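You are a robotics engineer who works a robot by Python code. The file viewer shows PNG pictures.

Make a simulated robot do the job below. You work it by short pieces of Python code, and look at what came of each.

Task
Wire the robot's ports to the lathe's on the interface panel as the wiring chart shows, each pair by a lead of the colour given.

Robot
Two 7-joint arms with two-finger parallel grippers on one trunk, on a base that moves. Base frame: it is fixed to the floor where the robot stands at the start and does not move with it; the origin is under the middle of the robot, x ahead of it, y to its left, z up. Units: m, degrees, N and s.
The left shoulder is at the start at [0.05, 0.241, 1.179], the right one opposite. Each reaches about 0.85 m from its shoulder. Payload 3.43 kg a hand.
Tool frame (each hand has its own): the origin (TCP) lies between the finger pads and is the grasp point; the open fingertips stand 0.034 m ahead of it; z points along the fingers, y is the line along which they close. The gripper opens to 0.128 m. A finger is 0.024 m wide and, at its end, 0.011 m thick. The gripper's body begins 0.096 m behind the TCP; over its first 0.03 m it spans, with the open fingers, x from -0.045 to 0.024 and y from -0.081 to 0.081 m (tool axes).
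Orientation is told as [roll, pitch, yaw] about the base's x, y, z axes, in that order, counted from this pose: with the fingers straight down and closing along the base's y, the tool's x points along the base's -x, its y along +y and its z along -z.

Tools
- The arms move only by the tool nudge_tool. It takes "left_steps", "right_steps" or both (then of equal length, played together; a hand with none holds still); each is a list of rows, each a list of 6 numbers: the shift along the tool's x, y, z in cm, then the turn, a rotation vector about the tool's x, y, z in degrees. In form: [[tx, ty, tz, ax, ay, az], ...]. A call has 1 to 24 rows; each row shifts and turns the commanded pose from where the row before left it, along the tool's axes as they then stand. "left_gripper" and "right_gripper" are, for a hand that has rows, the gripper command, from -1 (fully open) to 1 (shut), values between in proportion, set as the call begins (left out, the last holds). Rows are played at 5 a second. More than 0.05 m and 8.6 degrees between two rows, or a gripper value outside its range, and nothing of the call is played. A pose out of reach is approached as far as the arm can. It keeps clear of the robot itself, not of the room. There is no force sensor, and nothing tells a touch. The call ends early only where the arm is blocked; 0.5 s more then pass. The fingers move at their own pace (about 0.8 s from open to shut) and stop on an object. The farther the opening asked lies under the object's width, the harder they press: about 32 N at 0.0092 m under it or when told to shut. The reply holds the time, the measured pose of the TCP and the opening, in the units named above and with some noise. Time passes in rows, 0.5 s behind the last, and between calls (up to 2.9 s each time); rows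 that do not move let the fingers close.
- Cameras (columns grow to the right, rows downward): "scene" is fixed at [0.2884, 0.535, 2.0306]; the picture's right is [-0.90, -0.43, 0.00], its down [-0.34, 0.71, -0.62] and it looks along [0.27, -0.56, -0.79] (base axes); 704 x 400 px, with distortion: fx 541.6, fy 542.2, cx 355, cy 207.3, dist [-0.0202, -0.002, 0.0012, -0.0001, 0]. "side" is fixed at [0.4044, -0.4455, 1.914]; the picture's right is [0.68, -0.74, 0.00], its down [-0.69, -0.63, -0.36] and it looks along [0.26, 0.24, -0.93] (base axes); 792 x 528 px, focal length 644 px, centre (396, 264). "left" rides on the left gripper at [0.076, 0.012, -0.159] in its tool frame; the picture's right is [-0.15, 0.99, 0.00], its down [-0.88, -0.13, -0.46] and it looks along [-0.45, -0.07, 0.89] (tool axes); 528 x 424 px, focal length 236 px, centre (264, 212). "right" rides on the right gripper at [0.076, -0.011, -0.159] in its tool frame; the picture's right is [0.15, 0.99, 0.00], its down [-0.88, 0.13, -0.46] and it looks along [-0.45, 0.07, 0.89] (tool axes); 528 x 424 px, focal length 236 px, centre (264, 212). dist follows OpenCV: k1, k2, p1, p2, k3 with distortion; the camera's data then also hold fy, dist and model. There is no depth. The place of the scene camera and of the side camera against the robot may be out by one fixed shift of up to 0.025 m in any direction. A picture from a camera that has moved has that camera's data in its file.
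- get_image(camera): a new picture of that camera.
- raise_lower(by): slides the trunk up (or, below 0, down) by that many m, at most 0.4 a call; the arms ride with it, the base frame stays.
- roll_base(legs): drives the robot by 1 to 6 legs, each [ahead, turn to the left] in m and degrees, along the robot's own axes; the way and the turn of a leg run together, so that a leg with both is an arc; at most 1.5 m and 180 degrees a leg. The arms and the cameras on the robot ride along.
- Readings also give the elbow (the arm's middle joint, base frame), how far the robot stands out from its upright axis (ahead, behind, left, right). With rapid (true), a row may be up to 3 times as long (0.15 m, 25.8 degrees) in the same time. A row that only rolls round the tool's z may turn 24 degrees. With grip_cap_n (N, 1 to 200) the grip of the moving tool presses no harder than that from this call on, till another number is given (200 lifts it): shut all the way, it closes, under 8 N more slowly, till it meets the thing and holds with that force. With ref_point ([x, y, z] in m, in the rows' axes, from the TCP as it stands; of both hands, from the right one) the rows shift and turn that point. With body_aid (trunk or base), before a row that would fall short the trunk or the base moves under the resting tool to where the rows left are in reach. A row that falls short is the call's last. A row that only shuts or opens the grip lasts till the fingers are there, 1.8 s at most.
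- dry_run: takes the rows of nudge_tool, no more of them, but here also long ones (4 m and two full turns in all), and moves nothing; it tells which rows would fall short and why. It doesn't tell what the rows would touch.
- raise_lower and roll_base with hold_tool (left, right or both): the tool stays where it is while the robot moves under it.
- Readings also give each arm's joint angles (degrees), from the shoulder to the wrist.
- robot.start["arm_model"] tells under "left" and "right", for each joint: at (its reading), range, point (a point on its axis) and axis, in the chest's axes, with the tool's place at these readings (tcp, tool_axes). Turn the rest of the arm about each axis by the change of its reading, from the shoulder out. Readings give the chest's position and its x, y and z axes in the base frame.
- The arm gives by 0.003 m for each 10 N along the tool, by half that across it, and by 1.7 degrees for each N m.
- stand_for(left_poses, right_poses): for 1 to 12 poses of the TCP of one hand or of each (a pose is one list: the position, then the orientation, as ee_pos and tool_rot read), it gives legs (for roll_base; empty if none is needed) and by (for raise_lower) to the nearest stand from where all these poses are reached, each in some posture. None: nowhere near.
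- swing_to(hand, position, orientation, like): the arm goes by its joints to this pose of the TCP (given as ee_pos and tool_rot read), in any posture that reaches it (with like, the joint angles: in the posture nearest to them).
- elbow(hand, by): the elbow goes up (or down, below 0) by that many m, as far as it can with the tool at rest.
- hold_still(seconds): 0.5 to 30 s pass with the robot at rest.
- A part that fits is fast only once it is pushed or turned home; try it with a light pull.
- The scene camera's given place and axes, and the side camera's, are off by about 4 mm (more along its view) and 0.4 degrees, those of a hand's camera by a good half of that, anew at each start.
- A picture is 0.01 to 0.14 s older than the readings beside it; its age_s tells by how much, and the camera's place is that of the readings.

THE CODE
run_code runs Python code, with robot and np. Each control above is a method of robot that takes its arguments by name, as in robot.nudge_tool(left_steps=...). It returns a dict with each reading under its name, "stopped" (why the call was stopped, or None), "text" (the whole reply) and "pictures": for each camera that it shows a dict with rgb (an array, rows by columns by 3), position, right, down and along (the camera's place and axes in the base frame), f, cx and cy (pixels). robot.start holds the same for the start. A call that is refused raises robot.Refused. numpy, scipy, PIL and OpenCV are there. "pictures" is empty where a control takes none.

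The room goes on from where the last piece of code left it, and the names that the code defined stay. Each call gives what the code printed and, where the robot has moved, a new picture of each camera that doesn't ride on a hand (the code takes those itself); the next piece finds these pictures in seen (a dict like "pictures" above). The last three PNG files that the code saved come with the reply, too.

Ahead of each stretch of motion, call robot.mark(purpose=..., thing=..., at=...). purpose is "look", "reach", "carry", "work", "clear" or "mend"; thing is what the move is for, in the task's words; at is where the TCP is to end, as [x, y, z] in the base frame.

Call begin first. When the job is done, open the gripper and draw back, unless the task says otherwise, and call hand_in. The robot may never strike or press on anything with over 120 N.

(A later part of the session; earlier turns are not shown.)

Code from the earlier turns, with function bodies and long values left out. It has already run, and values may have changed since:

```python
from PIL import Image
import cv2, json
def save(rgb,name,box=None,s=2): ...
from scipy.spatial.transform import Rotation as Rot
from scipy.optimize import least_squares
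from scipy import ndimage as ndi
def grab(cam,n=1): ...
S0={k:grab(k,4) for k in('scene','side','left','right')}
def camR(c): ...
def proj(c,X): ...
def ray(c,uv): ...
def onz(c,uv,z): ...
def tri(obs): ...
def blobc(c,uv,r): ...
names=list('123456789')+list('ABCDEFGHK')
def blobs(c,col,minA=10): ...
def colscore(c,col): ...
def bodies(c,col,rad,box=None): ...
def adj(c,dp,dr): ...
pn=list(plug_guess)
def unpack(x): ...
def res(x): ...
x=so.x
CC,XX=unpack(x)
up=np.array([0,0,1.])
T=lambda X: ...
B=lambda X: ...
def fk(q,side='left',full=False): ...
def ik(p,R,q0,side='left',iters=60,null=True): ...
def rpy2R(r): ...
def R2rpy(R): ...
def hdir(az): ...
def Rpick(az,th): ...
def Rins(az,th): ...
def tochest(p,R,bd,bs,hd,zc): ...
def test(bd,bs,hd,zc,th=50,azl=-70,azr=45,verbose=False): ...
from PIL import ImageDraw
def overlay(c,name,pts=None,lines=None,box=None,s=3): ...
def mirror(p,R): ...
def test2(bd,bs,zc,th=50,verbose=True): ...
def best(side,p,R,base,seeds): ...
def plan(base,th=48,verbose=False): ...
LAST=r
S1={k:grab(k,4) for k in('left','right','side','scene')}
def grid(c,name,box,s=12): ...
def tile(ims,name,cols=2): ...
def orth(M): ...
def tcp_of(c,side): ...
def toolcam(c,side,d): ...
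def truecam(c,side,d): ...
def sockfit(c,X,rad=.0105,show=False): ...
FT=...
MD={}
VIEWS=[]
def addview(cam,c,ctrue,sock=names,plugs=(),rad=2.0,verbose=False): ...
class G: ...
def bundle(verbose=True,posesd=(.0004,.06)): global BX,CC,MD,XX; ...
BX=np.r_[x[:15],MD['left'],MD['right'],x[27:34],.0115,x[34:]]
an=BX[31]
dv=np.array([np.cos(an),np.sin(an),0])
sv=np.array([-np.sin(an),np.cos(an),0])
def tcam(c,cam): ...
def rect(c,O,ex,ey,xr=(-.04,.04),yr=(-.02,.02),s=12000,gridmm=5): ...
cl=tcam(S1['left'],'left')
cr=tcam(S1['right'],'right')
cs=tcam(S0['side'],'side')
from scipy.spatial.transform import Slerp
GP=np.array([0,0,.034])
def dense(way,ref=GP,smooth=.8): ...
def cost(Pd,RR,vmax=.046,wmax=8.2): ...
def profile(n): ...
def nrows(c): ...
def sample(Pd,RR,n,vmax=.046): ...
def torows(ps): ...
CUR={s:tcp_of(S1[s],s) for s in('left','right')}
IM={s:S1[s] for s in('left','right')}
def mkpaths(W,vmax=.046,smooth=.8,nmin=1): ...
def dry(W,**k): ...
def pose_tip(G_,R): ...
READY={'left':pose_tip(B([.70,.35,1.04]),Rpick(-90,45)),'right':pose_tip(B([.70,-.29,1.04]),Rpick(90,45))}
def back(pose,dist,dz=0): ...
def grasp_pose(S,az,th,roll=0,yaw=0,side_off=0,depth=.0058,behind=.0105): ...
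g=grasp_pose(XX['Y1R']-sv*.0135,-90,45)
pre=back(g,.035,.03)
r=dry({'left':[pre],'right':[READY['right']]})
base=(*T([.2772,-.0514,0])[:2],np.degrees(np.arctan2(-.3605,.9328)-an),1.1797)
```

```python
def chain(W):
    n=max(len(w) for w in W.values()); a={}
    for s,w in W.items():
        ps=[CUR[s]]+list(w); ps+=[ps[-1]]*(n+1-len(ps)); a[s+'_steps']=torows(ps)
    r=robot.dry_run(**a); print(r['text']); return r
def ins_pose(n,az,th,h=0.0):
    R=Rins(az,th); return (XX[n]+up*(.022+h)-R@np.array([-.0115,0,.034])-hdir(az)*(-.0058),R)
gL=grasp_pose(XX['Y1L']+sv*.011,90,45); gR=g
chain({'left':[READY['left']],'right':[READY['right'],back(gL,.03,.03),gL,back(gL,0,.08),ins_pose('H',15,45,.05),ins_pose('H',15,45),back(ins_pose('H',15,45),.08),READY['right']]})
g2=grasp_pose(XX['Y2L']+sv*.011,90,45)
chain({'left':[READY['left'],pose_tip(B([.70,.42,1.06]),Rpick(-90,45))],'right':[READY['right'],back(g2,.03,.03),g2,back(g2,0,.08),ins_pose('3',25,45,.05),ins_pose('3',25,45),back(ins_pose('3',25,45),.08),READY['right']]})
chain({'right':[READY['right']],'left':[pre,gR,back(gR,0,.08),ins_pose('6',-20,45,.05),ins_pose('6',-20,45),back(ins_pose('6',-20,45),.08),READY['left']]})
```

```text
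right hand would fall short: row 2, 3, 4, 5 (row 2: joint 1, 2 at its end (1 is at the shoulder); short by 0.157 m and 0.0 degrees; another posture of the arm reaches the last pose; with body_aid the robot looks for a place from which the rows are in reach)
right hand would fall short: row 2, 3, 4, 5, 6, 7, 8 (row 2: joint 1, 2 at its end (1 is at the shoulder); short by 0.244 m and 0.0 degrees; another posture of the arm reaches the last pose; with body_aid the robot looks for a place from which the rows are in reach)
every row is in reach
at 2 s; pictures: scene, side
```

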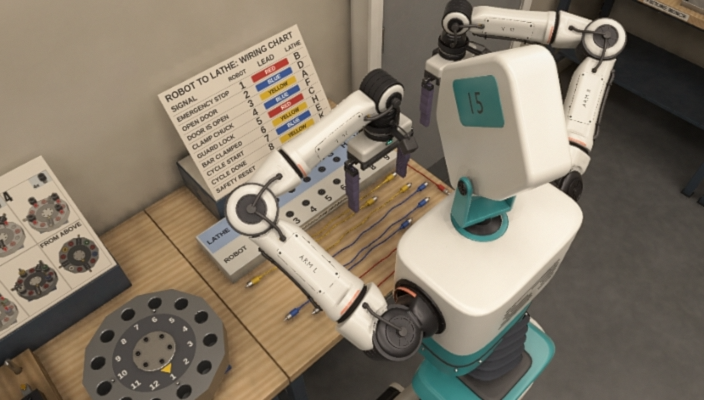

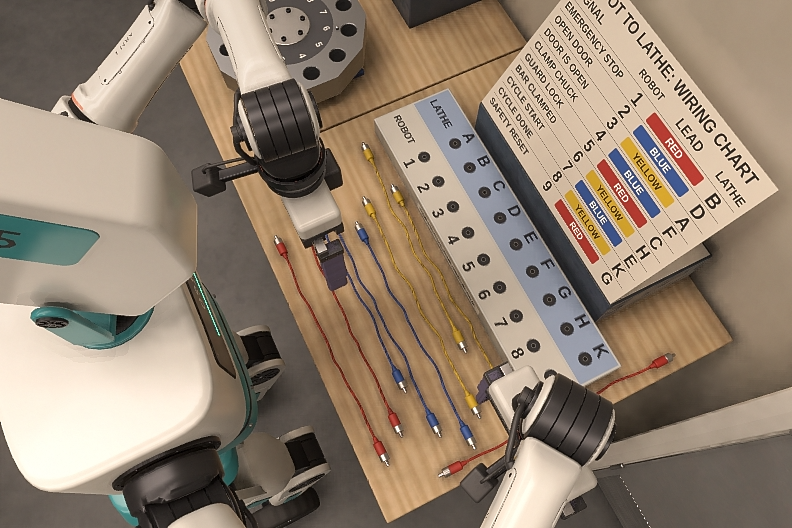

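```python
READY={'left':pose_tip(B([.70,.35,1.03]),Rpick(-90,35)),'right':pose_tip(B([.70,-.26,1.03]),Rpick(90,35))}
def chest2T(X): return T(B([base[0],base[1],base[3]])+np.array([hdir(base[2]),hdir(base[2]+90),up]).T@X)
qa=np.array(LAST['right_joint angles'])
for seed,null in(([50,70,-70,100,-80,50,-50],True),([40,60,-40,95,-70,80,-70],False),([20,55,-10,95,-70,90,-70],False)):
    qb,e,m=ik(*tochest(*READY['right'],*base),seed,'right',null=null); print(np.round(qb),e,m)
    for t in np.linspace(0,1,6):
        p,R,pts,_=fk(qa+(qb-qa)*t,'right',True); print('   ',chest2T(p),chest2T(pts[3]),chest2T(pts[5]))
print(ik(*tochest(*READY['left'],*base),[50,70,-70,100,-80,50,-50],'left'))
```

```text
[ 77.  76. -62.  95. -59.  93. -66.] 2.453514429664594e-16 21.718177848913527
    [ 0.689  -0.2667  1.1334] [ 0.4296 -0.4185  1.3619] [ 0.6891 -0.2668  1.3694]
    [ 0.6661 -0.3547  1.1442] [ 0.3591 -0.4564  1.3339] [ 0.6463 -0.3792  1.3781]
    [ 0.6464 -0.3956  1.1204] [ 0.3206 -0.4831  1.2783] [ 0.6127 -0.4587  1.3453]
    [ 0.6502 -0.3871  1.0841] [ 0.3231 -0.4969  1.2177] [ 0.6141 -0.4905  1.2932]
    [ 0.6736 -0.341   1.0601] [ 0.3617 -0.4973  1.1754] [ 0.6507 -0.4724  1.2548]
    [ 0.7    -0.2795  1.0579] [ 0.4196 -0.485   1.1684] [ 0.7    -0.4149  1.2511]
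[ 56.  70. -33.  95. -66. 101. -62.] 4.704953020340141e-16 13.952882502539609
    [ 0.689  -0.2667  1.1334] [ 0.4296 -0.4185  1.3619] [ 0.6891 -0.2668  1.3694]
    [ 0.67   -0.3461  1.1433] [ 0.3693 -0.4587  1.3274] [ 0.6521 -0.3698  1.3774]
    [ 0.6525 -0.3864  1.123 ] [ 0.3363 -0.4857  1.27  ] [ 0.6232 -0.4442  1.3499]
    [ 0.6536 -0.384   1.0895] [ 0.3382 -0.4979  1.2062] [ 0.6221 -0.4786  1.3035]
    [ 0.6733 -0.3441  1.0637] [ 0.3737 -0.4947  1.1539] [ 0.6524 -0.468   1.2635]
    [ 0.7    -0.2795  1.0579] [ 0.4326 -0.4763  1.1282] [ 0.7    -0.4149  1.2511]
[ 47.  62. -16.  95. -73. 109. -59.] 1.602421500036025e-16 5.6578358150078145
    [ 0.689  -0.2667  1.1334] [ 0.4296 -0.4185  1.3619] [ 0.6891 -0.2668  1.3694]
    [ 0.6698 -0.3456  1.144 ] [ 0.3721 -0.4623  1.3197] [ 0.652  -0.3692  1.3781]
    [ 0.6519 -0.3867  1.1237] [ 0.3423 -0.4896  1.2551] [ 0.6235 -0.4432  1.351 ]
    [ 0.6521 -0.3857  1.0896] [ 0.3474 -0.4986  1.1842] [ 0.6222 -0.478   1.3047]
    [ 0.6718 -0.3466  1.0629] [ 0.3864 -0.4886  1.1247] [ 0.652  -0.4683  1.2641]
    [ 0.7    -0.2795  1.0579] [ 0.4494 -0.4603  1.0914] [ 0.7    -0.4149  1.2512]
(array([ 77.3571,  74.8752, -61.7643,  96.8188, -58.9914,  91.9449, -63.8589]), np.float64(1.818277172824687e-16), np.float64(23.055076620152207))
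at 2 s; pictures: none, as the robot has not moved
```

```python
LOGP=[]
def cmd(w): return float(np.clip(1-2*w/.128,-1,1))
def sense(r=None,n=1,sides=('left','right')):
    for s in sides:
        IM[s]=grab(s,n); CUR[s]=tcp_of(IM[s],s)
        if r is not None: LOGP.append((s,np.array(r[s+'_ee_pos']),rpy2R(r[s+'_tool_rot']),CUR[s]))
def perr(a,b): return T(a[0]-b[0])*1e3, T(Rot.from_matrix(a[1]@b[1].T).as_rotvec(degrees=True))
def mark(purpose,thing,pose): robot.mark(purpose=purpose,thing=thing,at=[round(float(v),4) for v in pose[0]])
def go(W,grip=None,vmax=.046,smooth=.8,nmin=1,n=2,tail=0,**kw):
    global LAST
    PS=mkpaths(W,vmax,smooth,nmin); RW={s:torows(ps)+[[0.]*6]*tail for s,ps in PS.items()}; N=len(list(RW.values())[0])
    for i in range(0,N,24):
        a={s+'_steps':rw[i:i+24] for s,rw in RW.items()}
        for s,w in (grip or {}).items(): a[s+'_gripper']=cmd(w)
        r=robot.nudge_tool(**a,**kw); LAST=r
        if r['stopped']: print('STOPPED',r['text']); break
    sense(r,n)
    for s,w in W.items():
        e=perr(CUR[s],w[-1]); print(s,'rows',N,'t',r['clock'],'err mm',np.round(e[0],1),'deg',np.round(e[1],2),'open',r[s+'_opening'],'q',np.round(r[s+'_joint angles']))
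    extra=[l for l in r['text'].split('\n') if not any(l.startswith(k) for k in('clock','left_','right_','trunk','robot x','stands','chest'))]
    if extra: print(extra)
    return r
mark('reach','yellow lead',READY['right'])
r=robot.swing_to(hand='right',position=[float(v) for v in READY['right'][0]],orientation=[float(v) for v in R2rpy(READY['right'][1])],like=[60,70,-40,95,-64,99,-63])
print(r['text']); sense(r); print(perr(CUR['right'],READY['right']))
if not r['stopped']:
    g=grasp_pose(XX['Y1R']-sv*.0135,-90,45,roll=0,yaw=0); pre=back(g,.03,.03)
    mark('reach','yellow lead',g)
    r=go({'left':[pre]},{'left':.024},n=4); print(r['text'])
    cl=tcam(IM['left'],'left'); overlay(cl,'a.png',XX,None,(100,40,440,290),4)
    cr=tcam(IM['right'],'right'); overlay(cr,'b.png',XX,None,(60,20,480,290),3.3)
```

```text
clock: 5.3
left_ee_pos: [0.5699, -0.1445, 1.1868]
left_tool_rot: [0.0, -0.2, -21.2]
left_opening: 0.1281
left_joint angles: [118.6, 15.3, -72.9, 101.5, -56.7, 106.2, -84.6]
left_elbow: [0.6799, 0.1195, 1.3273]
right_ee_pos: [0.5512, -0.515, 1.0584]
right_tool_rot: [0.2, 34.7, -111.4]
right_opening: 0.1278
right_joint angles: [59.8, 71.9, -38.4, 95.2, -64.2, 99.4, -62.5]
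right_elbow: [0.2275, -0.6029, 1.1403]
trunk travel left (down, up): [-0.35, 0.051]
robot x, y, heading: [0.2783, -0.0478, -21.1]
stands out: [0.503, 0.28, 0.363, 0.595]
chest position: [0.2791, -0.0523, 1.1775]
chest axes: [[0.9327, -0.3607, 0.0], [0.3607, 0.9327, -0.0001], [0.0001, 0.0001, 1.0]]
(array([ 1.0329, -1.0909, -1.6614]), array([-0.3616, -0.126 , -0.2768]))
left rows 14 t 8.6 err mm [ 0.1  1.2 -0.4] deg [-0.2   0.22 -0.15] open 0.0238 q [ 81.   4. -93.  70. -72.  44. -36.]
["left joints allow a turn about the tool's z of: [130.0, -270.0]"]
clock: 8.6
left_ee_pos: [0.6716, -0.4051, 0.9247]
left_tool_rot: [0.3, 45.1, 68.8]
left_opening: 0.0238
left_joint angles: [80.8, 4.2, -93.1, 69.5, -72.1, 43.6, -36.2]
left_elbow: [0.6997, 0.0476, 1.1272]
right_ee_pos: [0.551, -0.5154, 1.0582]
right_tool_rot: [0.3, 34.9, -111.3]
right_opening: 0.1278
right_joint angles: [59.5, 72.1, -38.2, 95.3, -64.2, 99.0, -62.8]
right_elbow: [0.2259, -0.6023, 1.138]
left joints allow a turn about the tool's z of: [130.0, -270.0]
trunk travel left (down, up): [-0.35, 0.051]
robot x, y, heading: [0.2783, -0.0478, -21.1]
stands out: [0.56, 0.28, 0.304, 0.596]
chest position: [0.2779, -0.0522, 1.1779]
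chest axes: [[0.9327, -0.3607, 0.0], [0.3607, 0.9327, 0.0], [0.0, 0.0, 1.0]]
at 9 s; pictures: scene, side, a.png, b.png
```

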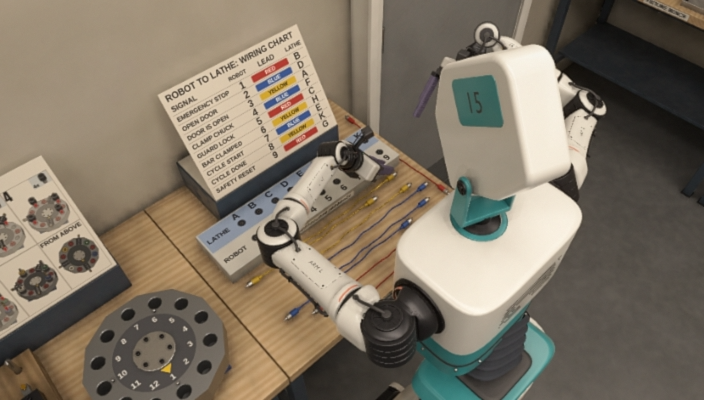

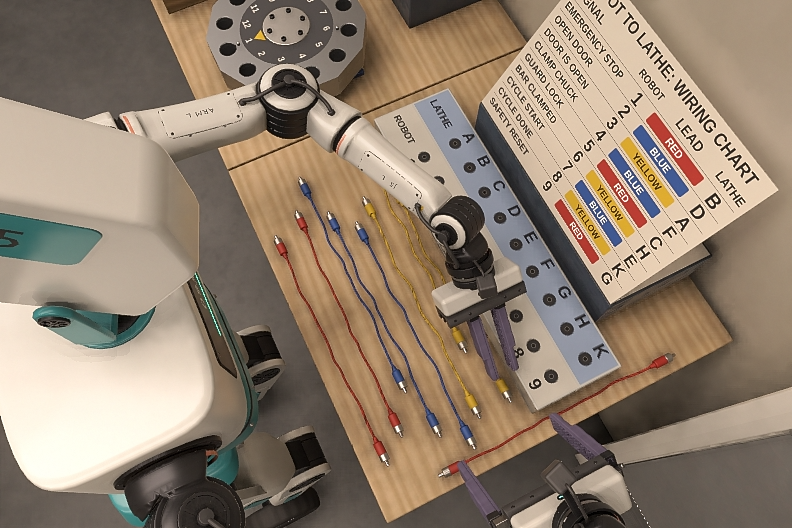

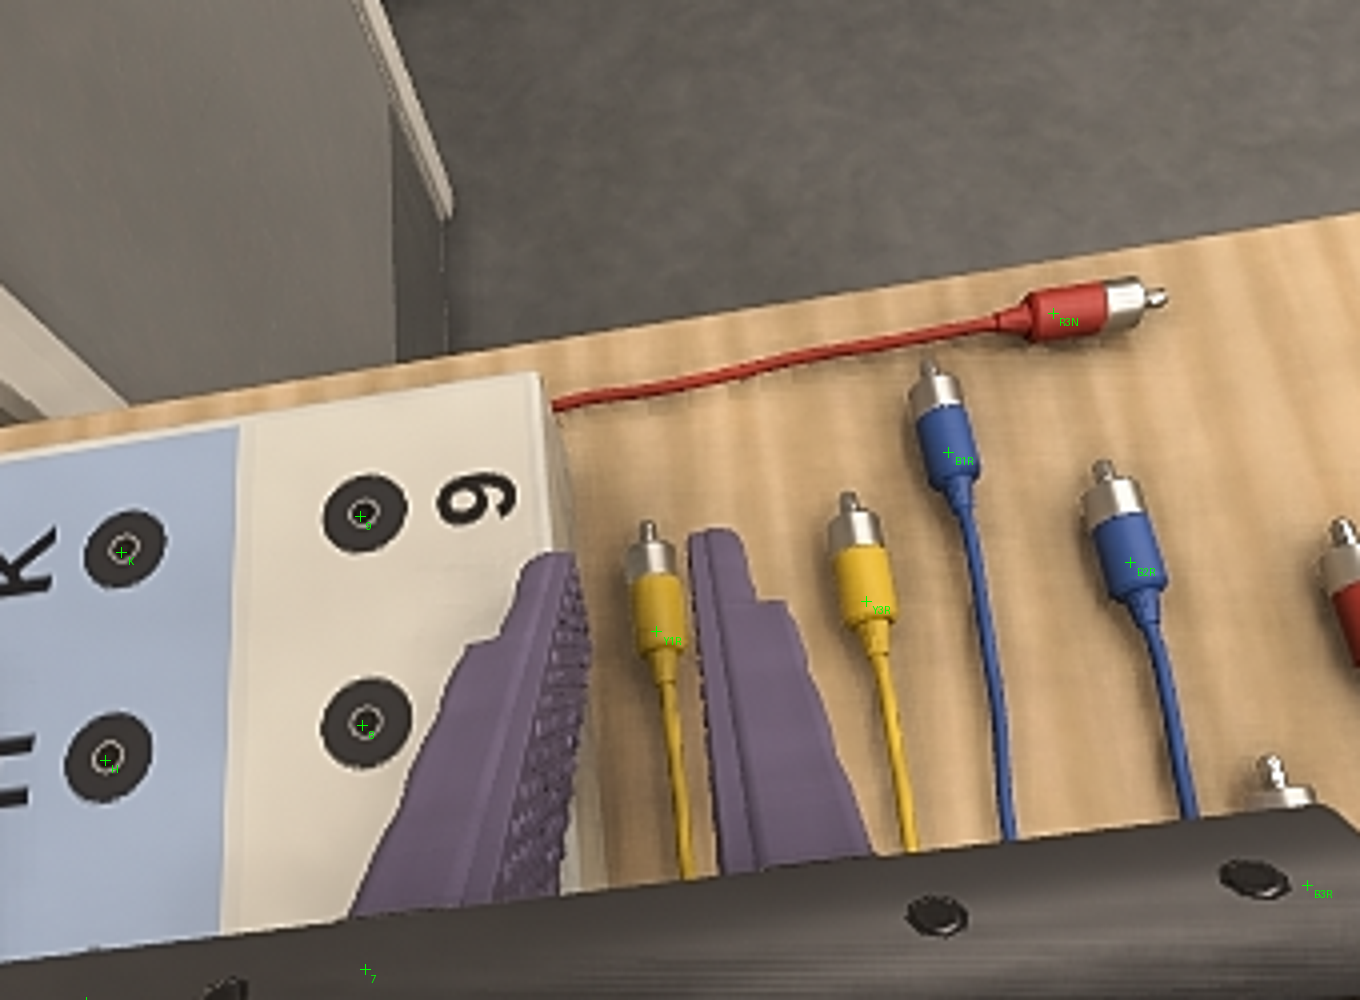

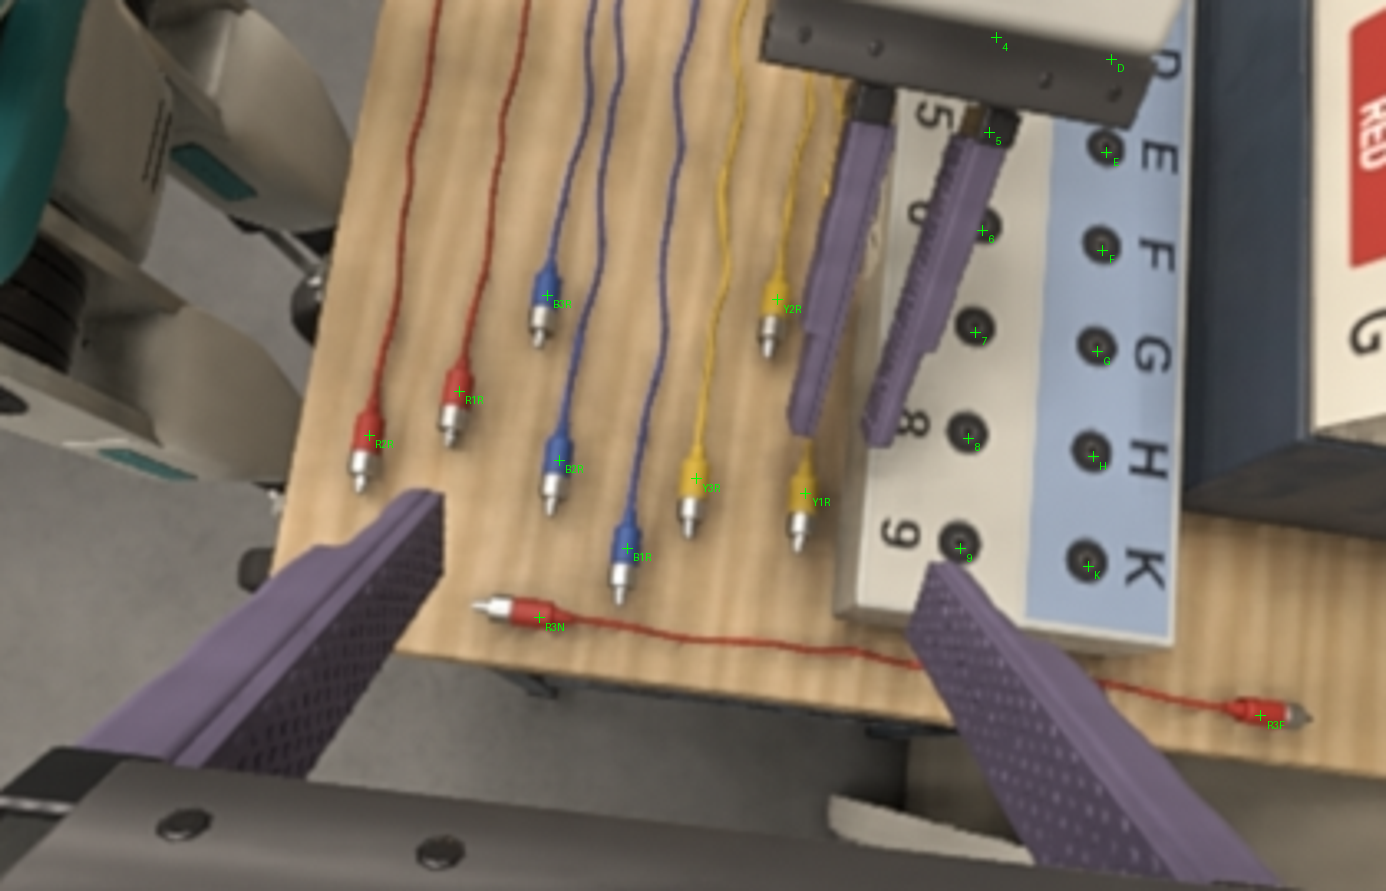

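```python
for s,p,R,c in LOGP: print(s,T(c[0]),R2rpy(c[1]),'reading-cam',*[np.round(v,2) for v in perr((p,R),c)])
print(tcp_of(S1['left'],'left')[0],LOGP[0][3][0])
overlay(cl,'a.png',None,None,(110,140,300,250),7.5)
cs=tcam(grab('side',4),'side')
overlay(cs,'b.png',None,None,(420,240,560,420),7)
```

```text
left [0.5822 0.0718 1.1862] [  0.0762   0.0234 -21.177 ] reading-cam [ 1.35 -0.06  0.65] [-0.08 -0.22 -0.02]
right [ 0.701  -0.2806  1.0562] [   0.1542   34.6386 -111.4254] reading-cam [-0.72  0.22  2.21] [ 0.06 -0.04 -0.  ]
left [ 0.7726 -0.134   0.9238] [ 0.3161 45.1952 68.8365] reading-cam [ 0.12 -0.28  0.93] [ 0.1  -0.01 -0.03]
right [ 0.7012 -0.2792  1.0587] [   0.1771   34.8465 -111.3306] reading-cam [-0.94 -1.58 -0.49] [ 0.05 -0.1  -0.04]
[ 0.5676 -0.1442  1.1856] [ 0.5687 -0.144   1.1862]
at 9 s; pictures: a.png, b.png
```

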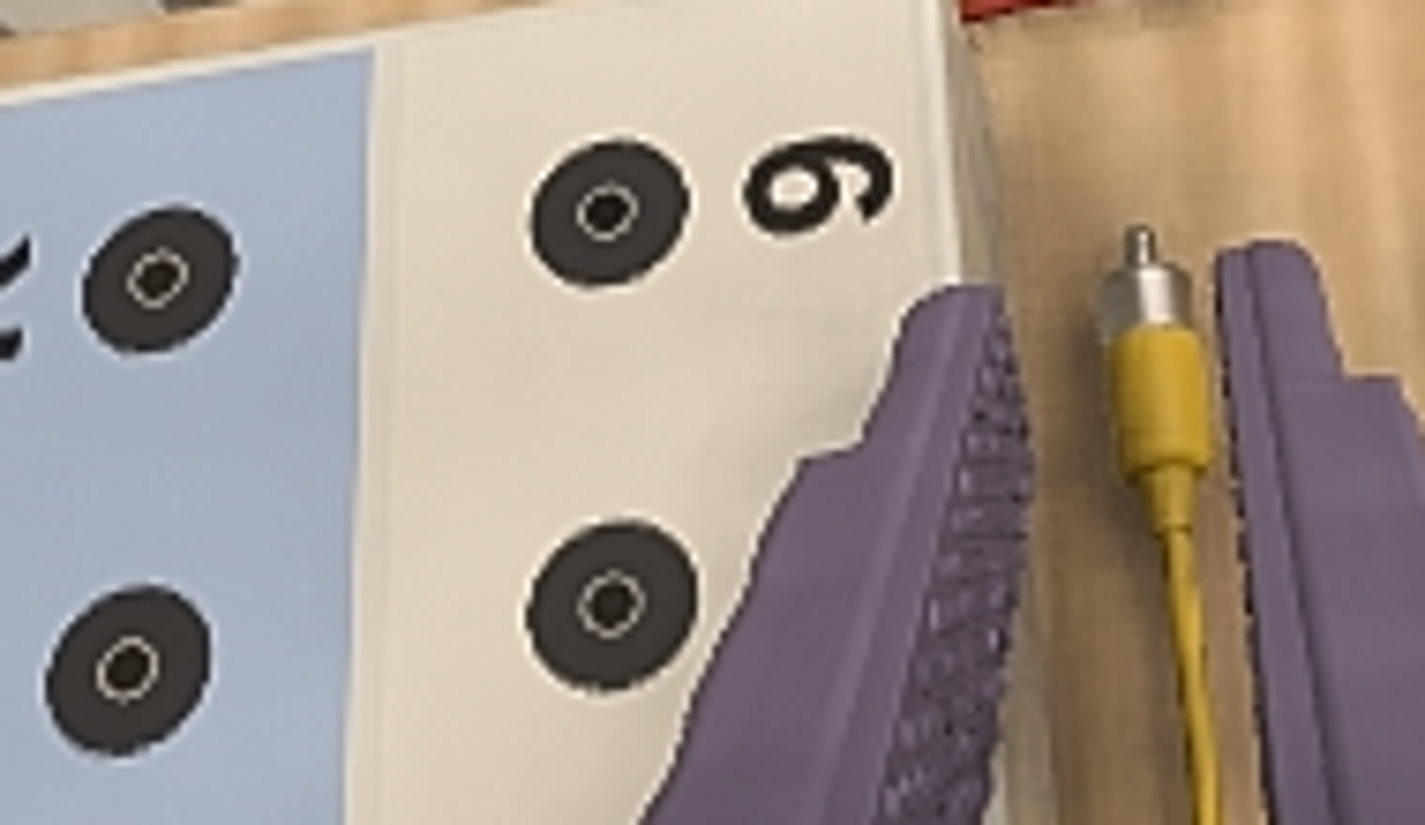

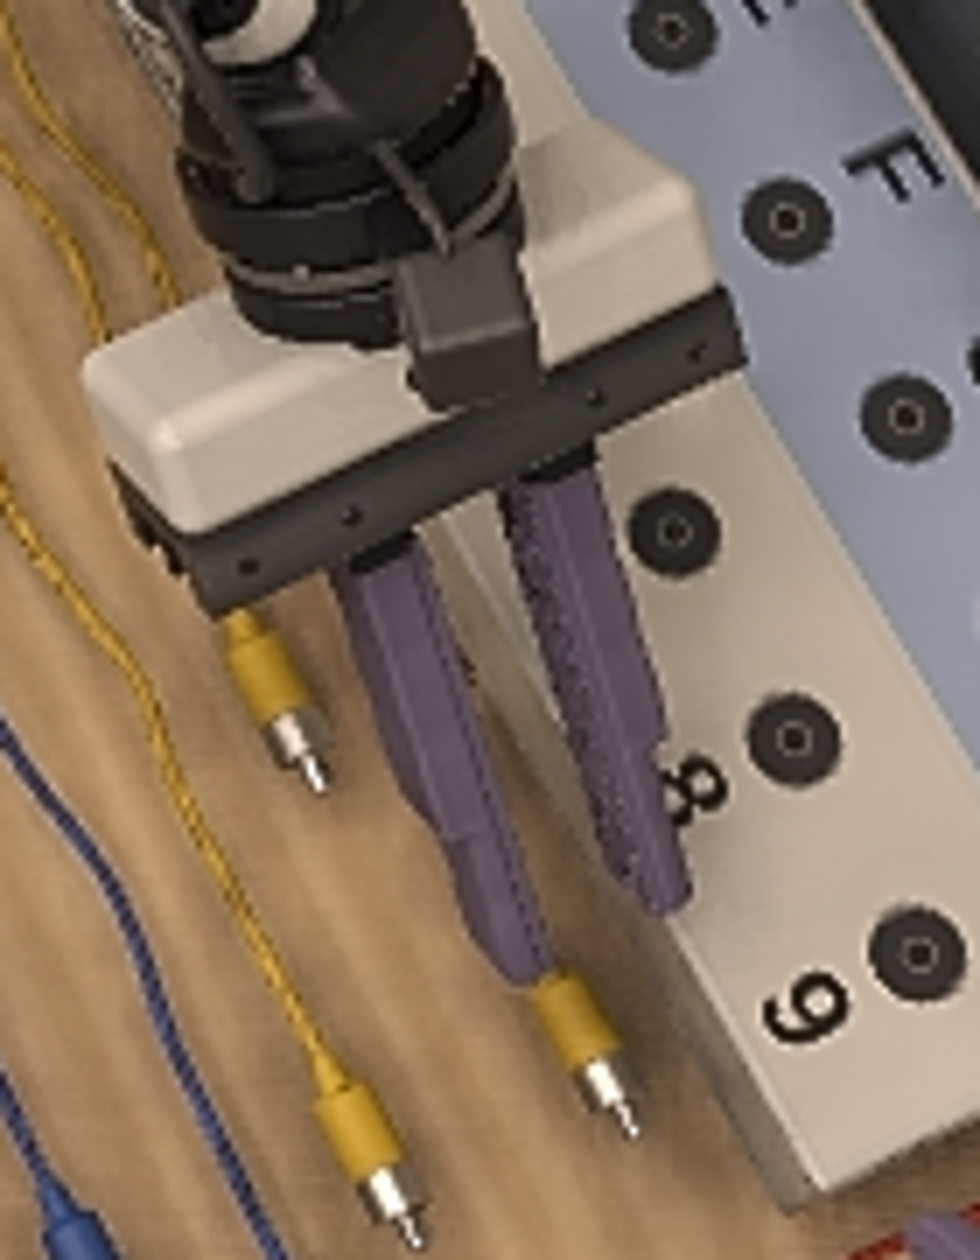

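```python
DIM=dict(rb=.007,lb=.0205,rs=.0067,ls=.011,rp=.002,lp=.0205)
def boxes(pose,w):
    o=[]
    for sg in(-1,1):
        for z0,z1,t in((-.008,.035,.011),(-.096,-.008,.016)):
            ys=sorted([sg*(w/2+.0008),sg*(w/2+t)]); o.append((pose,np.array([-.0125,ys[0],z0]),np.array([.0125,ys[1],z1])))
    o.append((pose,np.array([-.045,-.075,-.15]),np.array([.024,.075,-.096])))
    return o
def hidden(c,X,occ):
    X=np.atleast_2d(X); h=np.zeros(len(X),bool)
    for (p,R),lo,hi in occ:
        o=R.T@(c['position']-p); d=(X-c['position'])@R; d=np.where(abs(d)<1e-12,1e-12,d)
        t0=(lo-o)/d; t1=(hi-o)/d; a=np.minimum(t0,t1).max(1); b=np.maximum(t0,t1).min(1); h|=(a<b)&(a<1)&(b>0)
    return h
def contour(c,S,a,D=DIM):
    """points on the outline, their 3-D normals, their parts"""
    v=c['position']-S; v/=np.linalg.norm(v); n=np.cross(a,v); n/=np.linalg.norm(n); m=np.cross(n,a); ca=v@a; Pn=[];N=[];K=[]
    def add(p,nn,k): Pn.append(p);N.append(nn);K.append(k)
    for sg in(-1,1):
        for t in np.linspace(-D['lb']+.003,-.002,6): add(S+a*t+sg*n*D['rb'],sg*n,'b')
        for t in np.linspace(.002,D['ls']-.002,4): add(S+a*t+sg*n*D['rs'],sg*n,'s')
        t0=D['ls']+.0015+(D['rs']*abs(ca)/np.sqrt(1-ca*ca) if ca<0 else 0)
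        for f in(0,.5,1): add(S+a*(min(t0,D['lp']-.0025)*(1-f)+f*(D['lp']-.0025))+sg*n*D['rp'],sg*n,'p' if t0<D['lp']-.002 else 'x')
    e=a-v*ca; e/=np.linalg.norm(e)
    for ph in(-.5,0,.5): nn=e*np.cos(ph)+n*np.sin(ph); add(S+a*(D['lp']-D['rp'])+nn*D['rp'],nn,'t' if D['ls']+D['rs']*max(0,-ca)/np.sqrt(1-ca*ca)<D['lp']-.001 else 'x')
    def arc(t,r,phs,k,sgn=1):
        for ph in phs:
            rad=m*np.cos(ph)*sgn+n*np.sin(ph); tan=-m*np.sin(ph)*sgn+n*np.cos(ph); nn=np.cross(tan,v); nn/=np.linalg.norm(nn); add(S+a*t+rad*r,nn*np.sign(nn@a),k)
    arc(0,D['rb']-.0002,np.linspace(-.9,.9,7),'j')
    arc(D['ls'],D['rs'],(-.95,-.7,.7,.95),'f',1 if ca<0 else -1)
    arc(-D['lb'],D['rb']-.0005,(-.95,-.8,.8,.95),'r',1 if ca>0 else -1)
    return np.array(Pn),np.array(N),np.array(K)
def edges(c,Pn,N,rng):
    uv=proj(c,Pn); nn=proj(c,Pn+N*.0003)-uv; nn/=np.linalg.norm(nn,axis=1)[:,None]
    if 'sp' not in c:
        im=(c['f32'] if 'f32' in c else c['rgb'].astype(np.float32)); im=np.sqrt(im+8)*20
        c['sp']=[ndi.spline_filter(ndi.gaussian_filter(im[...,k],.45)) for k in range(3)]
    ts=np.arange(-rng-.3,rng+.31,.1); q=uv[:,None,:]+ts[None,:,None]*nn[:,None,:]
    pr=np.stack([ndi.map_coordinates(s,[q[...,1],q[...,0]],order=3,prefilter=False,mode='nearest') for s in c['sp']],-1)
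    d=np.gradient(pr,.1,axis=1); lum=d.mean(-1,keepdims=True); gm=np.sqrt(((d-lum)**2).sum(-1)*6+lum[...,0]**2)
    pk=np.zeros_like(gm,bool); pk[:,1:-1]=(gm[:,1:-1]>=gm[:,:-2])&(gm[:,1:-1]>gm[:,2:])
    sc=np.where(pk,np.minimum(gm,60)*np.exp(-(ts/rng)**2*1.2),0); k=sc.argmax(1); ok=(sc.max(1)>0)&(gm[np.arange(len(k)),k]>7)
    return uv+nn*ts[k][:,None],nn,ok
WT=dict(b=1,s=.7,p=1,t=.8,j=1.3,f=.6,r=.6,x=0)
def fitplug(cams,model,x0,sig,occ=(),rngs=(3,2,1.5,1.2),skip=''):
    """model(x)->(S,a); Gaussian prior x0, sig"""
    x0=np.array(x0,float); x=x0.copy(); sig=np.array(sig,float)
    for rng in rngs:
        E=[]
        for c in cams:
            Pn,N,K=contour(c,*model(x)); q,nn,ok=edges(c,Pn,N,rng)
            ok&=~hidden(c,Pn,occ)&~hidden(c,Pn+N*.0006,occ)&~np.isin(K,list(skip+c.get('skip','')+'x'))
            E.append((q,nn,ok*np.array([WT[k] for k in K])))
        def f(z):
            S,a=model(x0+z*sig)
            return np.concatenate([((proj(c,contour(c,S,a)[0])-q)*nn).sum(1)*w/.35 for c,(q,nn,w) in zip(cams,E)]+[z])
        def loss(z2):
            o=np.array([np.log1p(z2),1/(1+z2),-1/(1+z2)**2]); k=len(sig); o[0,-k:]=z2[-k:]; o[1,-k:]=1; o[2,-k:]=0; return o
        s=least_squares(f,(x-x0)/sig,loss=loss); x=x0+s.x*sig
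    w=np.concatenate([e[2] for e in E]); r=s.fun[:len(w)][w>0]
    sd=np.sqrt(np.diag(np.linalg.pinv(s.jac.T@s.jac)))*sig
    return x,dict(n=len(r),inl=int((abs(r)<1.6).sum()),sd=sd,E=E)
def outline(c,S,a,D=DIM):
    v=c['position']-S; v/=np.linalg.norm(v); n=np.cross(a,v); n/=np.linalg.norm(n); m=np.cross(n,a); L=[]
    for t0,t1,r in((-D['lb'],0,D['rb']),(0,D['ls'],D['rs']),(D['ls'],D['lp']-D['rp'],D['rp'])):
        for sg in(-1,1): L.append([S+a*t0+sg*n*r,S+a*t1+sg*n*r])
    ph=np.linspace(-np.pi/2,np.pi/2,13)
    for t,r in((-D['lb'],D['rb']),(0,D['rb']),(D['ls'],D['rs'])): L.append([S+a*t+r*(m*np.cos(p)+n*np.sin(p)) for p in ph])
    e=a-v*(v@a); e/=np.linalg.norm(e); L.append([S+a*(D['lp']-D['rp'])+D['rp']*(e*np.cos(p)+n*np.sin(p)) for p in ph])
    return L
def zoom(c,X,half=.035,px=440,lines=None,pts=None):
    uv=proj(c,X)[0]; h=max(6,int(half*c['f']/((X-c['position'])@c['along']))); u,v=int(uv[0]),int(uv[1])
    return overlay(c,None,pts,lines,(u-h,v-h,u+h,v+h),px/(2*h))
def pnp(c,socks=names,occ=(),sp=.001,sr=.15,verbose=True):
    """moves the camera so that the sockets fit"""
    c=dict(c); obs=[]; h,w=c['rgb'].shape[:2]
    for n in socks:
        uv=proj(c,XX[n])[0]
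        if not(8<uv[0]<w-8 and 8<uv[1]<h-8) or (XX[n]-c['position'])@c['along']<.05 or hidden(c,XX[n],occ)[0]: continue
        o=sockfit(c,XX[n],.0109)
        if o and o['n']>=24 and abs(o['r']-.0109)<.0007 and np.linalg.norm(o['X']-XX[n])<.007: obs.append((n,o['uv'],.12 if o['n']>=32 else .25))
    if not obs:
        if verbose: print('pnp: no sockets')
        c['obs']=[]; return c
    X=np.array([XX[o[0]] for o in obs]); U=np.array([o[1] for o in obs]); sg=np.array([o[2] for o in obs])[:,None]
    s=least_squares(lambda z:np.r_[((proj(adj(c,z[:3]*sp,np.radians(z[3:]*sr)),X)-U)/sg).ravel(),z],np.zeros(6),loss='soft_l1',f_scale=2)
    if verbose: print('pnp',''.join(o[0] for o in obs),'shift',np.round(T(s.x[:3])*sp*1e3,2),np.round(T(s.x[3:])*sr,2),'rms',round(float(np.sqrt((s.fun[:-6]**2).mean())),2))
    c=adj(c,s.x[:3]*sp,np.radians(s.x[3:]*sr)); c['obs']=obs; return c
AZ={n:{'L':90,'R':-90,'N':180,'F':0}[n[2]] for n in pn}
def lying(cams,S0_,az0,occ=(),sp=.003,saz=5,sz=1e-5,**k):
    md=lambda x:(B([x[0],x[1],x[2]]),hdir(x[3])); t=T(S0_)
    x,o=fitplug(cams,md,[t[0],t[1],t[2],az0],[sp,sp,sz,saz],occ,**k); return md(x)[0],x[3],o
occL=boxes(CUR['left'],.024)
c2=pnp(cl,occ=occL); ims=[]
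for n in('Y1R','Y3R','B1R','B2R','R3N'):
    S,az,o=lying([c2],XX[n]+hdir(AZ[n])*(.0135 if n[0]=='Y' else .0115),AZ[n],occL); print(n,T(S),az,o['n'],o['inl'],o['sd'])
    ims.append(zoom(c2,S,.03,lines=outline(c2,S,hdir(az))))
S,az,o=lying([cs],XX['Y1R']-sv*.0135,-90); print(T(S),az,o['n'],o['inl']); ims.append(zoom(cs,S,.03,lines=outline(cs,S,hdir(az))))
tile(ims,'a.png',3)
```

```text
pnp 89HK shift [ 1.24  0.34 -0.73] [-0.01 -0.01  0.04] rms 0.41
Y1R [ 0.7728 -0.1828  0.8466] -89.13030702672911 44 38 [0.0002 0.0002 0.     0.7644]
Y3R [ 0.7153 -0.1831  0.8466] -88.97403075993945 44 42 [0.0002 0.0002 0.     0.7888]
B1R [ 0.6848 -0.2222  0.8466] -91.10760186201583 44 41 [0.0001 0.0001 0.     0.4993]
B2R [ 0.6447 -0.1814  0.8466] -91.25957478121923 44 41 [0.0001 0.0001 0.     0.5017]
R3N [ 0.6335 -0.2521  0.8466] 182.26558039628623 43 42 [0.0002 0.0002 0.     0.6596]
[ 0.7719 -0.1845  0.8466] -92.2595695966242 43 37
at 9 s; pictures: a.png
```

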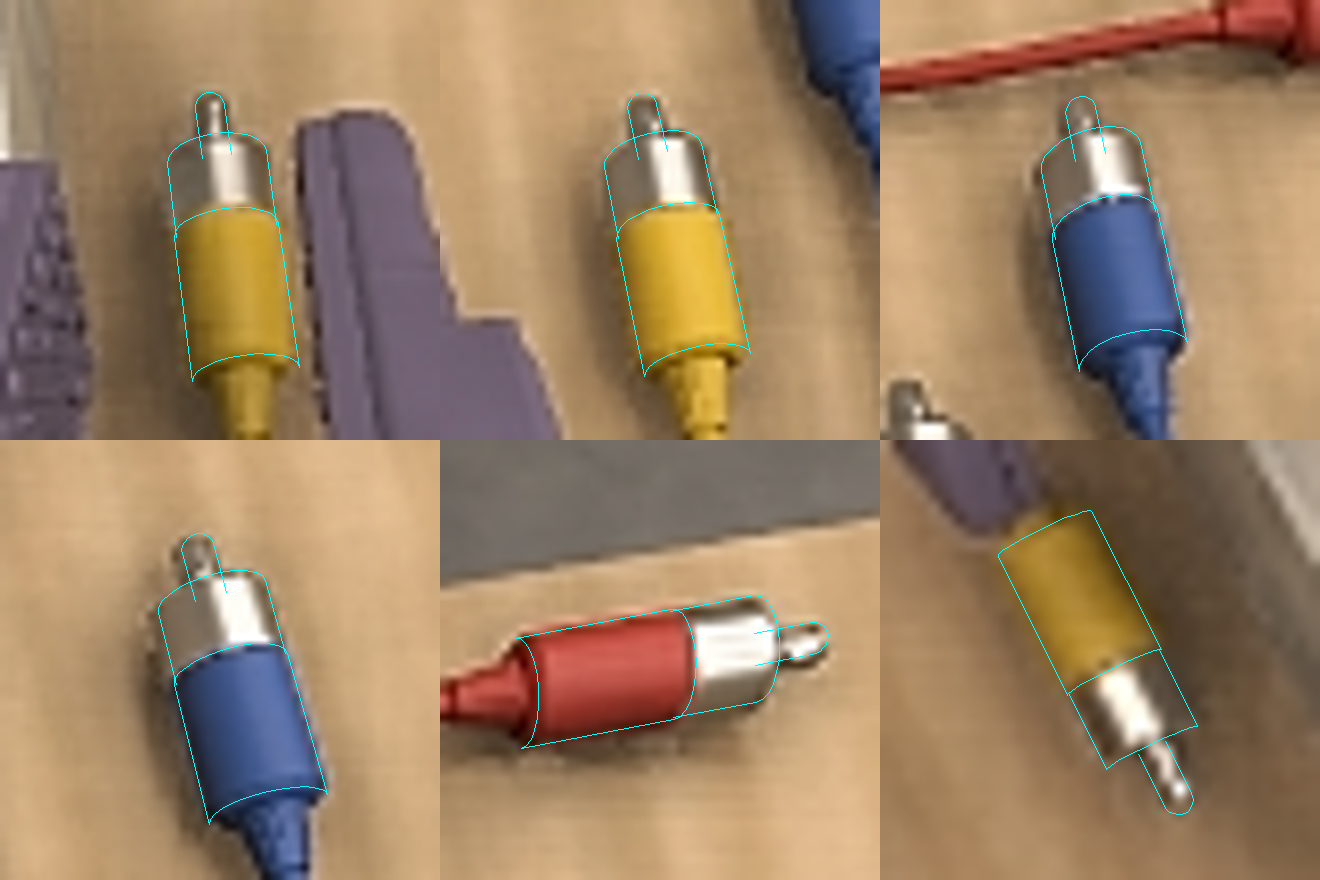

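```python
XC={n:XX[n].copy() for n in pn}
for i,n in enumerate(pn):
    XX[n]=XX[n]+hdir(AZ[n])*.0108; BX[35+2*i:37+2*i]=XX[n][:2]
def plugobs(c,plugs,occ=(),rngs=(3,2,1.5,1.2)):
    out=[]; h,w=c['rgb'].shape[:2]
    for n in plugs:
        uv=proj(c,XX[n])[0]
        if not(12<uv[0]<w-12 and 12<uv[1]<h-12) or hidden(c,XX[n],occ)[0]: continue
        S,az,o=lying([c],XX[n],AZ[n],occ,saz=2.5,rngs=rngs)
        if o['n']>=34 and o['inl']>=.72*o['n'] and np.linalg.norm(S-XX[n])<.005: out.append((n,proj(c,S)[0],.22))
    return out
for v in VIEWS:
    c=tcam(v['c'],v['cam']); keep=[o for o in v['obs'] if o[0] in names]; pl=[o[0] for o in v['obs'] if o[0] in pn]
    v['obs']=keep+plugobs(c,pl,rngs=(2,1.5,1.2,1.2)); print(v['cam'],len(pl),[o[0] for o in v['obs'][len(keep):]])
def addhand(side,plugs=(),occ=None):
    c=tcam(IM[side],side); c=pnp(c,occ=occ); VIEWS.append(dict(cam=side,c=IM[side],obs=c['obs']+plugobs(c,plugs,occ))); print([o[0] for o in VIEWS[-1]['obs']])
occ=boxes(CUR['left'],.024)+boxes(CUR['right'],.128)
addhand('left',['Y1R','Y3R','B1R','B2R','R3N'],occ); addhand('right',[n for n in pn if n[2]!='L'],occ)
bundle(posesd=(.0009,.12))
for n in pn: print(n,T(XX[n]))
for v in VIEWS[-2:]:
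    c=pnp(tcam(v['c'],v['cam']),occ=occ); print([(n,np.round(proj(c,XX[n])[0]-uv,2)) for n,uv,s in v['obs']])
```

```text
side 17 ['R1L', 'R1R', 'R2L', 'R3N', 'R3F', 'B1L', 'B1R', 'B2L', 'B2R', 'B3L', 'B3R', 'Y1L', 'Y1R', 'Y2L', 'Y2R', 'Y3L', 'Y3R']
scene 18 ['R1L', 'R1R', 'R2L', 'R2R', 'R3N', 'R3F', 'B1L', 'B1R', 'B2L', 'B2R', 'B3L', 'B3R', 'Y1L', 'Y1R', 'Y2L', 'Y2R', 'Y3L', 'Y3R']
left 3 ['R2R', 'R2L', 'R3N']
right 9 ['R2R', 'R1R', 'B2R', 'B3R', 'B1L', 'Y1R', 'Y2R', 'Y3R']
left 13 ['R1L', 'R1R', 'R2L', 'R2R', 'R3N', 'B1L', 'B1R', 'B2L', 'B2R', 'B3L', 'B3R', 'Y1L', 'Y2R']
right 8 ['R1R', 'R3N', 'B1R', 'B2R', 'B3R', 'Y1R', 'Y3R']
pnp 89HK shift [ 1.24  0.34 -0.73] [-0.01 -0.01  0.04] rms 0.41
['8', '9', 'H', 'K', 'Y1R', 'Y3R', 'B1R', 'B2R', 'R3N']
pnp 789EFGHK shift [ 0.66 -1.69 -0.39] [-0.12 -0.07  0.  ] rms 0.39
['7', '8', '9', 'E', 'F', 'G', 'H', 'K', 'Y1R', 'Y3R', 'B1R', 'B2R', 'B3R', 'R1R', 'R2R', 'R3N', 'R3F']
left [-2.2611  3.685  -1.4239] [-0.13   -0.1437  0.0391] sd [0.4848 0.4178 0.4902] [0.0957 0.1261 0.0888]
right [ 1.0628 -2.9504 -0.9177] [ 0.0764 -0.0423  0.0479] sd [0.4408 0.4227 0.5226] [0.0933 0.1095 0.0916]
zp zs x0 y0 an pit gap fw [ 0.8458  0.8831  0.7936 -0.2807 -0.3716  0.0558  0.0639  0.0115] -21.29375240064244 sd mm [1.0614 1.0071 0.8909 0.6994 1.549  0.1197 0.1726 0.1274] T5 [0.8414 0.0258 0.8831]
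0 side 35 1.71 [0. 0. 0.] [0. 0. 0.]
1 scene 36 0.64 [0. 0. 0.] [0. 0. 0.]
2 left 3 0.28 [ 0.51 -0.23 -0.16] [ 0.03 -0.07 -0.01]
3 right 8 0.58 [-0.41 -0.81  0.61] [ 0.01 -0.    0.06]
4 left 22 0.46 [0.13 0.39 0.34] [0.02 0.01 0.01]
5 right 16 0.35 [-0.16  1.07 -0.11] [-0.02  0.05 -0.03]
6 left 9 0.55 [ 0.25  0.37 -0.09] [ 0.   -0.08 -0.05]
7 right 17 0.36 [-0.28 -0.76 -0.53] [-0.06  0.01  0.02]
Y1L [0.7719 0.2232 0.8458]
Y1R [ 0.7718 -0.183   0.8458]
Y2L [0.7615 0.3282 0.8458]
Y2R [ 0.746  -0.0776  0.8458]
Y3L [0.7144 0.2229 0.8458]
Y3R [ 0.7141 -0.1831  0.8458]
B1L [0.6809 0.1841 0.8458]
B1R [ 0.6835 -0.2223  0.8458]
B2L [0.6433 0.2252 0.8458]
B2R [ 0.6431 -0.1814  0.8458]
B3L [0.6251 0.3133 0.8458]
B3R [ 0.6245 -0.0934  0.8458]
R1L [0.5916 0.2528 0.8458]
R1R [ 0.5877 -0.1536  0.8458]
R2L [0.5397 0.2229 0.8458]
R2R [ 0.5476 -0.1833  0.8458]
R3N [ 0.6318 -0.2521  0.8458]
R3F [ 1.0371 -0.2547  0.8458]
pnp 89HK shift [0.21 0.54 0.11] [-0.03  0.01  0.02] rms 0.37
[('8', array([-0.03,  0.02])), ('9', array([-0.02, -0.01])), ('H', array([0.05, 0.06])), ('K', array([ 0.  , -0.08])), ('Y1R', array([-0.03,  0.39])), ('Y3R', array([-0.21,  0.49])), ('B1R', array([-0.14,  0.51])), ('B2R', array([-0.12,  0.38])), ('R3N', array([-0.07,  0.58]))]
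pnp 789EFGHK shift [ 0.03 -0.88 -0.28] [-0.06  0.01  0.02] rms 0.3
[('7', array([0.02, 0.03])), ('8', array([0.06, 0.05])), ('9', array([-0.05,  0.08])), ('E', array([ 0.05, -0.14])), ('F', array([-0.03, -0.  ])), ('G', array([-0.02, -0.01])), ('H', array([ 0.01, -0.07])), ('K', array([-0.04,  0.02])), ('Y1R', array([ 0.14, -0.1 ])), ('Y3R', array([ 0.19, -0.11])), ('B1R', array([ 0.07, -0.05])), ('B2R', array([0.19, 0.07])), ('B3R', array([0.1, 0. ])), ('R1R', array([0.2 , 0.23])), ('R2R', array([0.07, 0.04])), ('R3N', array([-0.02, -0.05])), ('R3F', array([ 0.09, -0.06]))]
at 9 s; pictures: none, as the robot has not moved
```

```python
for i in(0,1):
    v=VIEWS[i]; c=tcam(v['c'],v['cam']); print(v['cam'],[(n,tuple(np.round(proj(c,XX[n])[0]-uv,2).tolist())) for n,uv,s in v['obs']])
c=tcam(S0['side'],'side')
tile([zoom(c,XX[n],.03,lines=outline(c,XX[n],hdir(AZ[n]))) for n in('Y1R','B2R','R3N','R1L','B3L','R3F')],'a.png',3)
```

```text
side [('1', (0.02, 0.03)), ('2', (0.0, 0.02)), ('3', (-0.02, 0.01)), ('4', (0.02, 0.05)), ('5', (-0.03, -0.02)), ('6', (-0.0, 0.04)), ('7', (-0.05, -0.01)), ('8', (-0.01, -0.04)), ('9', (0.05, 0.07)), ('A', (0.01, -0.01)), ('B', (-0.05, -0.01)), ('C', (-0.03, -0.02)), ('D', (0.03, 0.02)), ('E', (-0.01, -0.07)), ('F', (-0.0, 0.02)), ('G', (-0.0, -0.04)), ('H', (-0.01, -0.05)), ('K', (0.07, 0.02)), ('R1L', (-0.0, 0.01)), ('R1R', (-0.26, -0.23)), ('R2L', (-0.07, 0.09)), ('R3N', (0.33, -0.07)), ('R3F', (-0.14, 0.14)), ('B1L', (0.07, 0.02)), ('B1R', (-0.02, -0.07)), ('B2L', (0.07, -0.02)), ('B2R', (-0.16, -0.07)), ('B3L', (-0.08, 0.03)), ('B3R', (0.09, -0.13)), ('Y1L', (0.12, 0.03)), ('Y1R', (1.59, 2.6)), ('Y2L', (0.1, -0.07)), ('Y2R', (0.14, 0.1)), ('Y3L', (-0.06, -0.15)), ('Y3R', (-0.24, 0.09))]
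scene [('1', (0.01, -0.04)), ('2', (-0.01, -0.07)), ('3', (-0.05, -0.08)), ('4', (0.06, -0.03)), ('5', (-0.03, 0.04)), ('6', (-0.0, 0.1)), ('7', (0.04, 0.11)), ('8', (-0.08, 0.04)), ('9', (0.02, 0.03)), ('A', (-0.04, 0.01)), ('B', (-0.02, 0.02)), ('C', (-0.07, -0.01)), ('D', (0.01, -0.08)), ('E', (0.0, -0.03)), ('F', (0.05, 0.01)), ('G', (-0.04, 0.05)), ('H', (-0.02, 0.01)), ('K', (-0.05, 0.01)), ('R1L', (-0.0, 0.11)), ('R1R', (0.07, -0.14)), ('R2L', (-0.15, -0.03)), ('R2R', (-0.16, 0.12)), ('R3N', (-0.19, 0.12)), ('R3F', (-0.28, -0.16)), ('B1L', (0.02, 0.06)), ('B1R', (0.11, -0.01)), ('B2L', (0.06, -0.04)), ('B2R', (0.11, -0.05)), ('B3L', (-0.09, -0.06)), ('B3R', (0.0, -0.05)), ('Y1L', (0.41, 0.44)), ('Y1R', (0.31, -0.41)), ('Y2L', (0.12, 0.15)), ('Y2R', (0.2, 0.08)), ('Y3L', (0.15, -0.17)), ('Y3R', (0.28, -0.16))]
at 9 s; pictures: a.png
```

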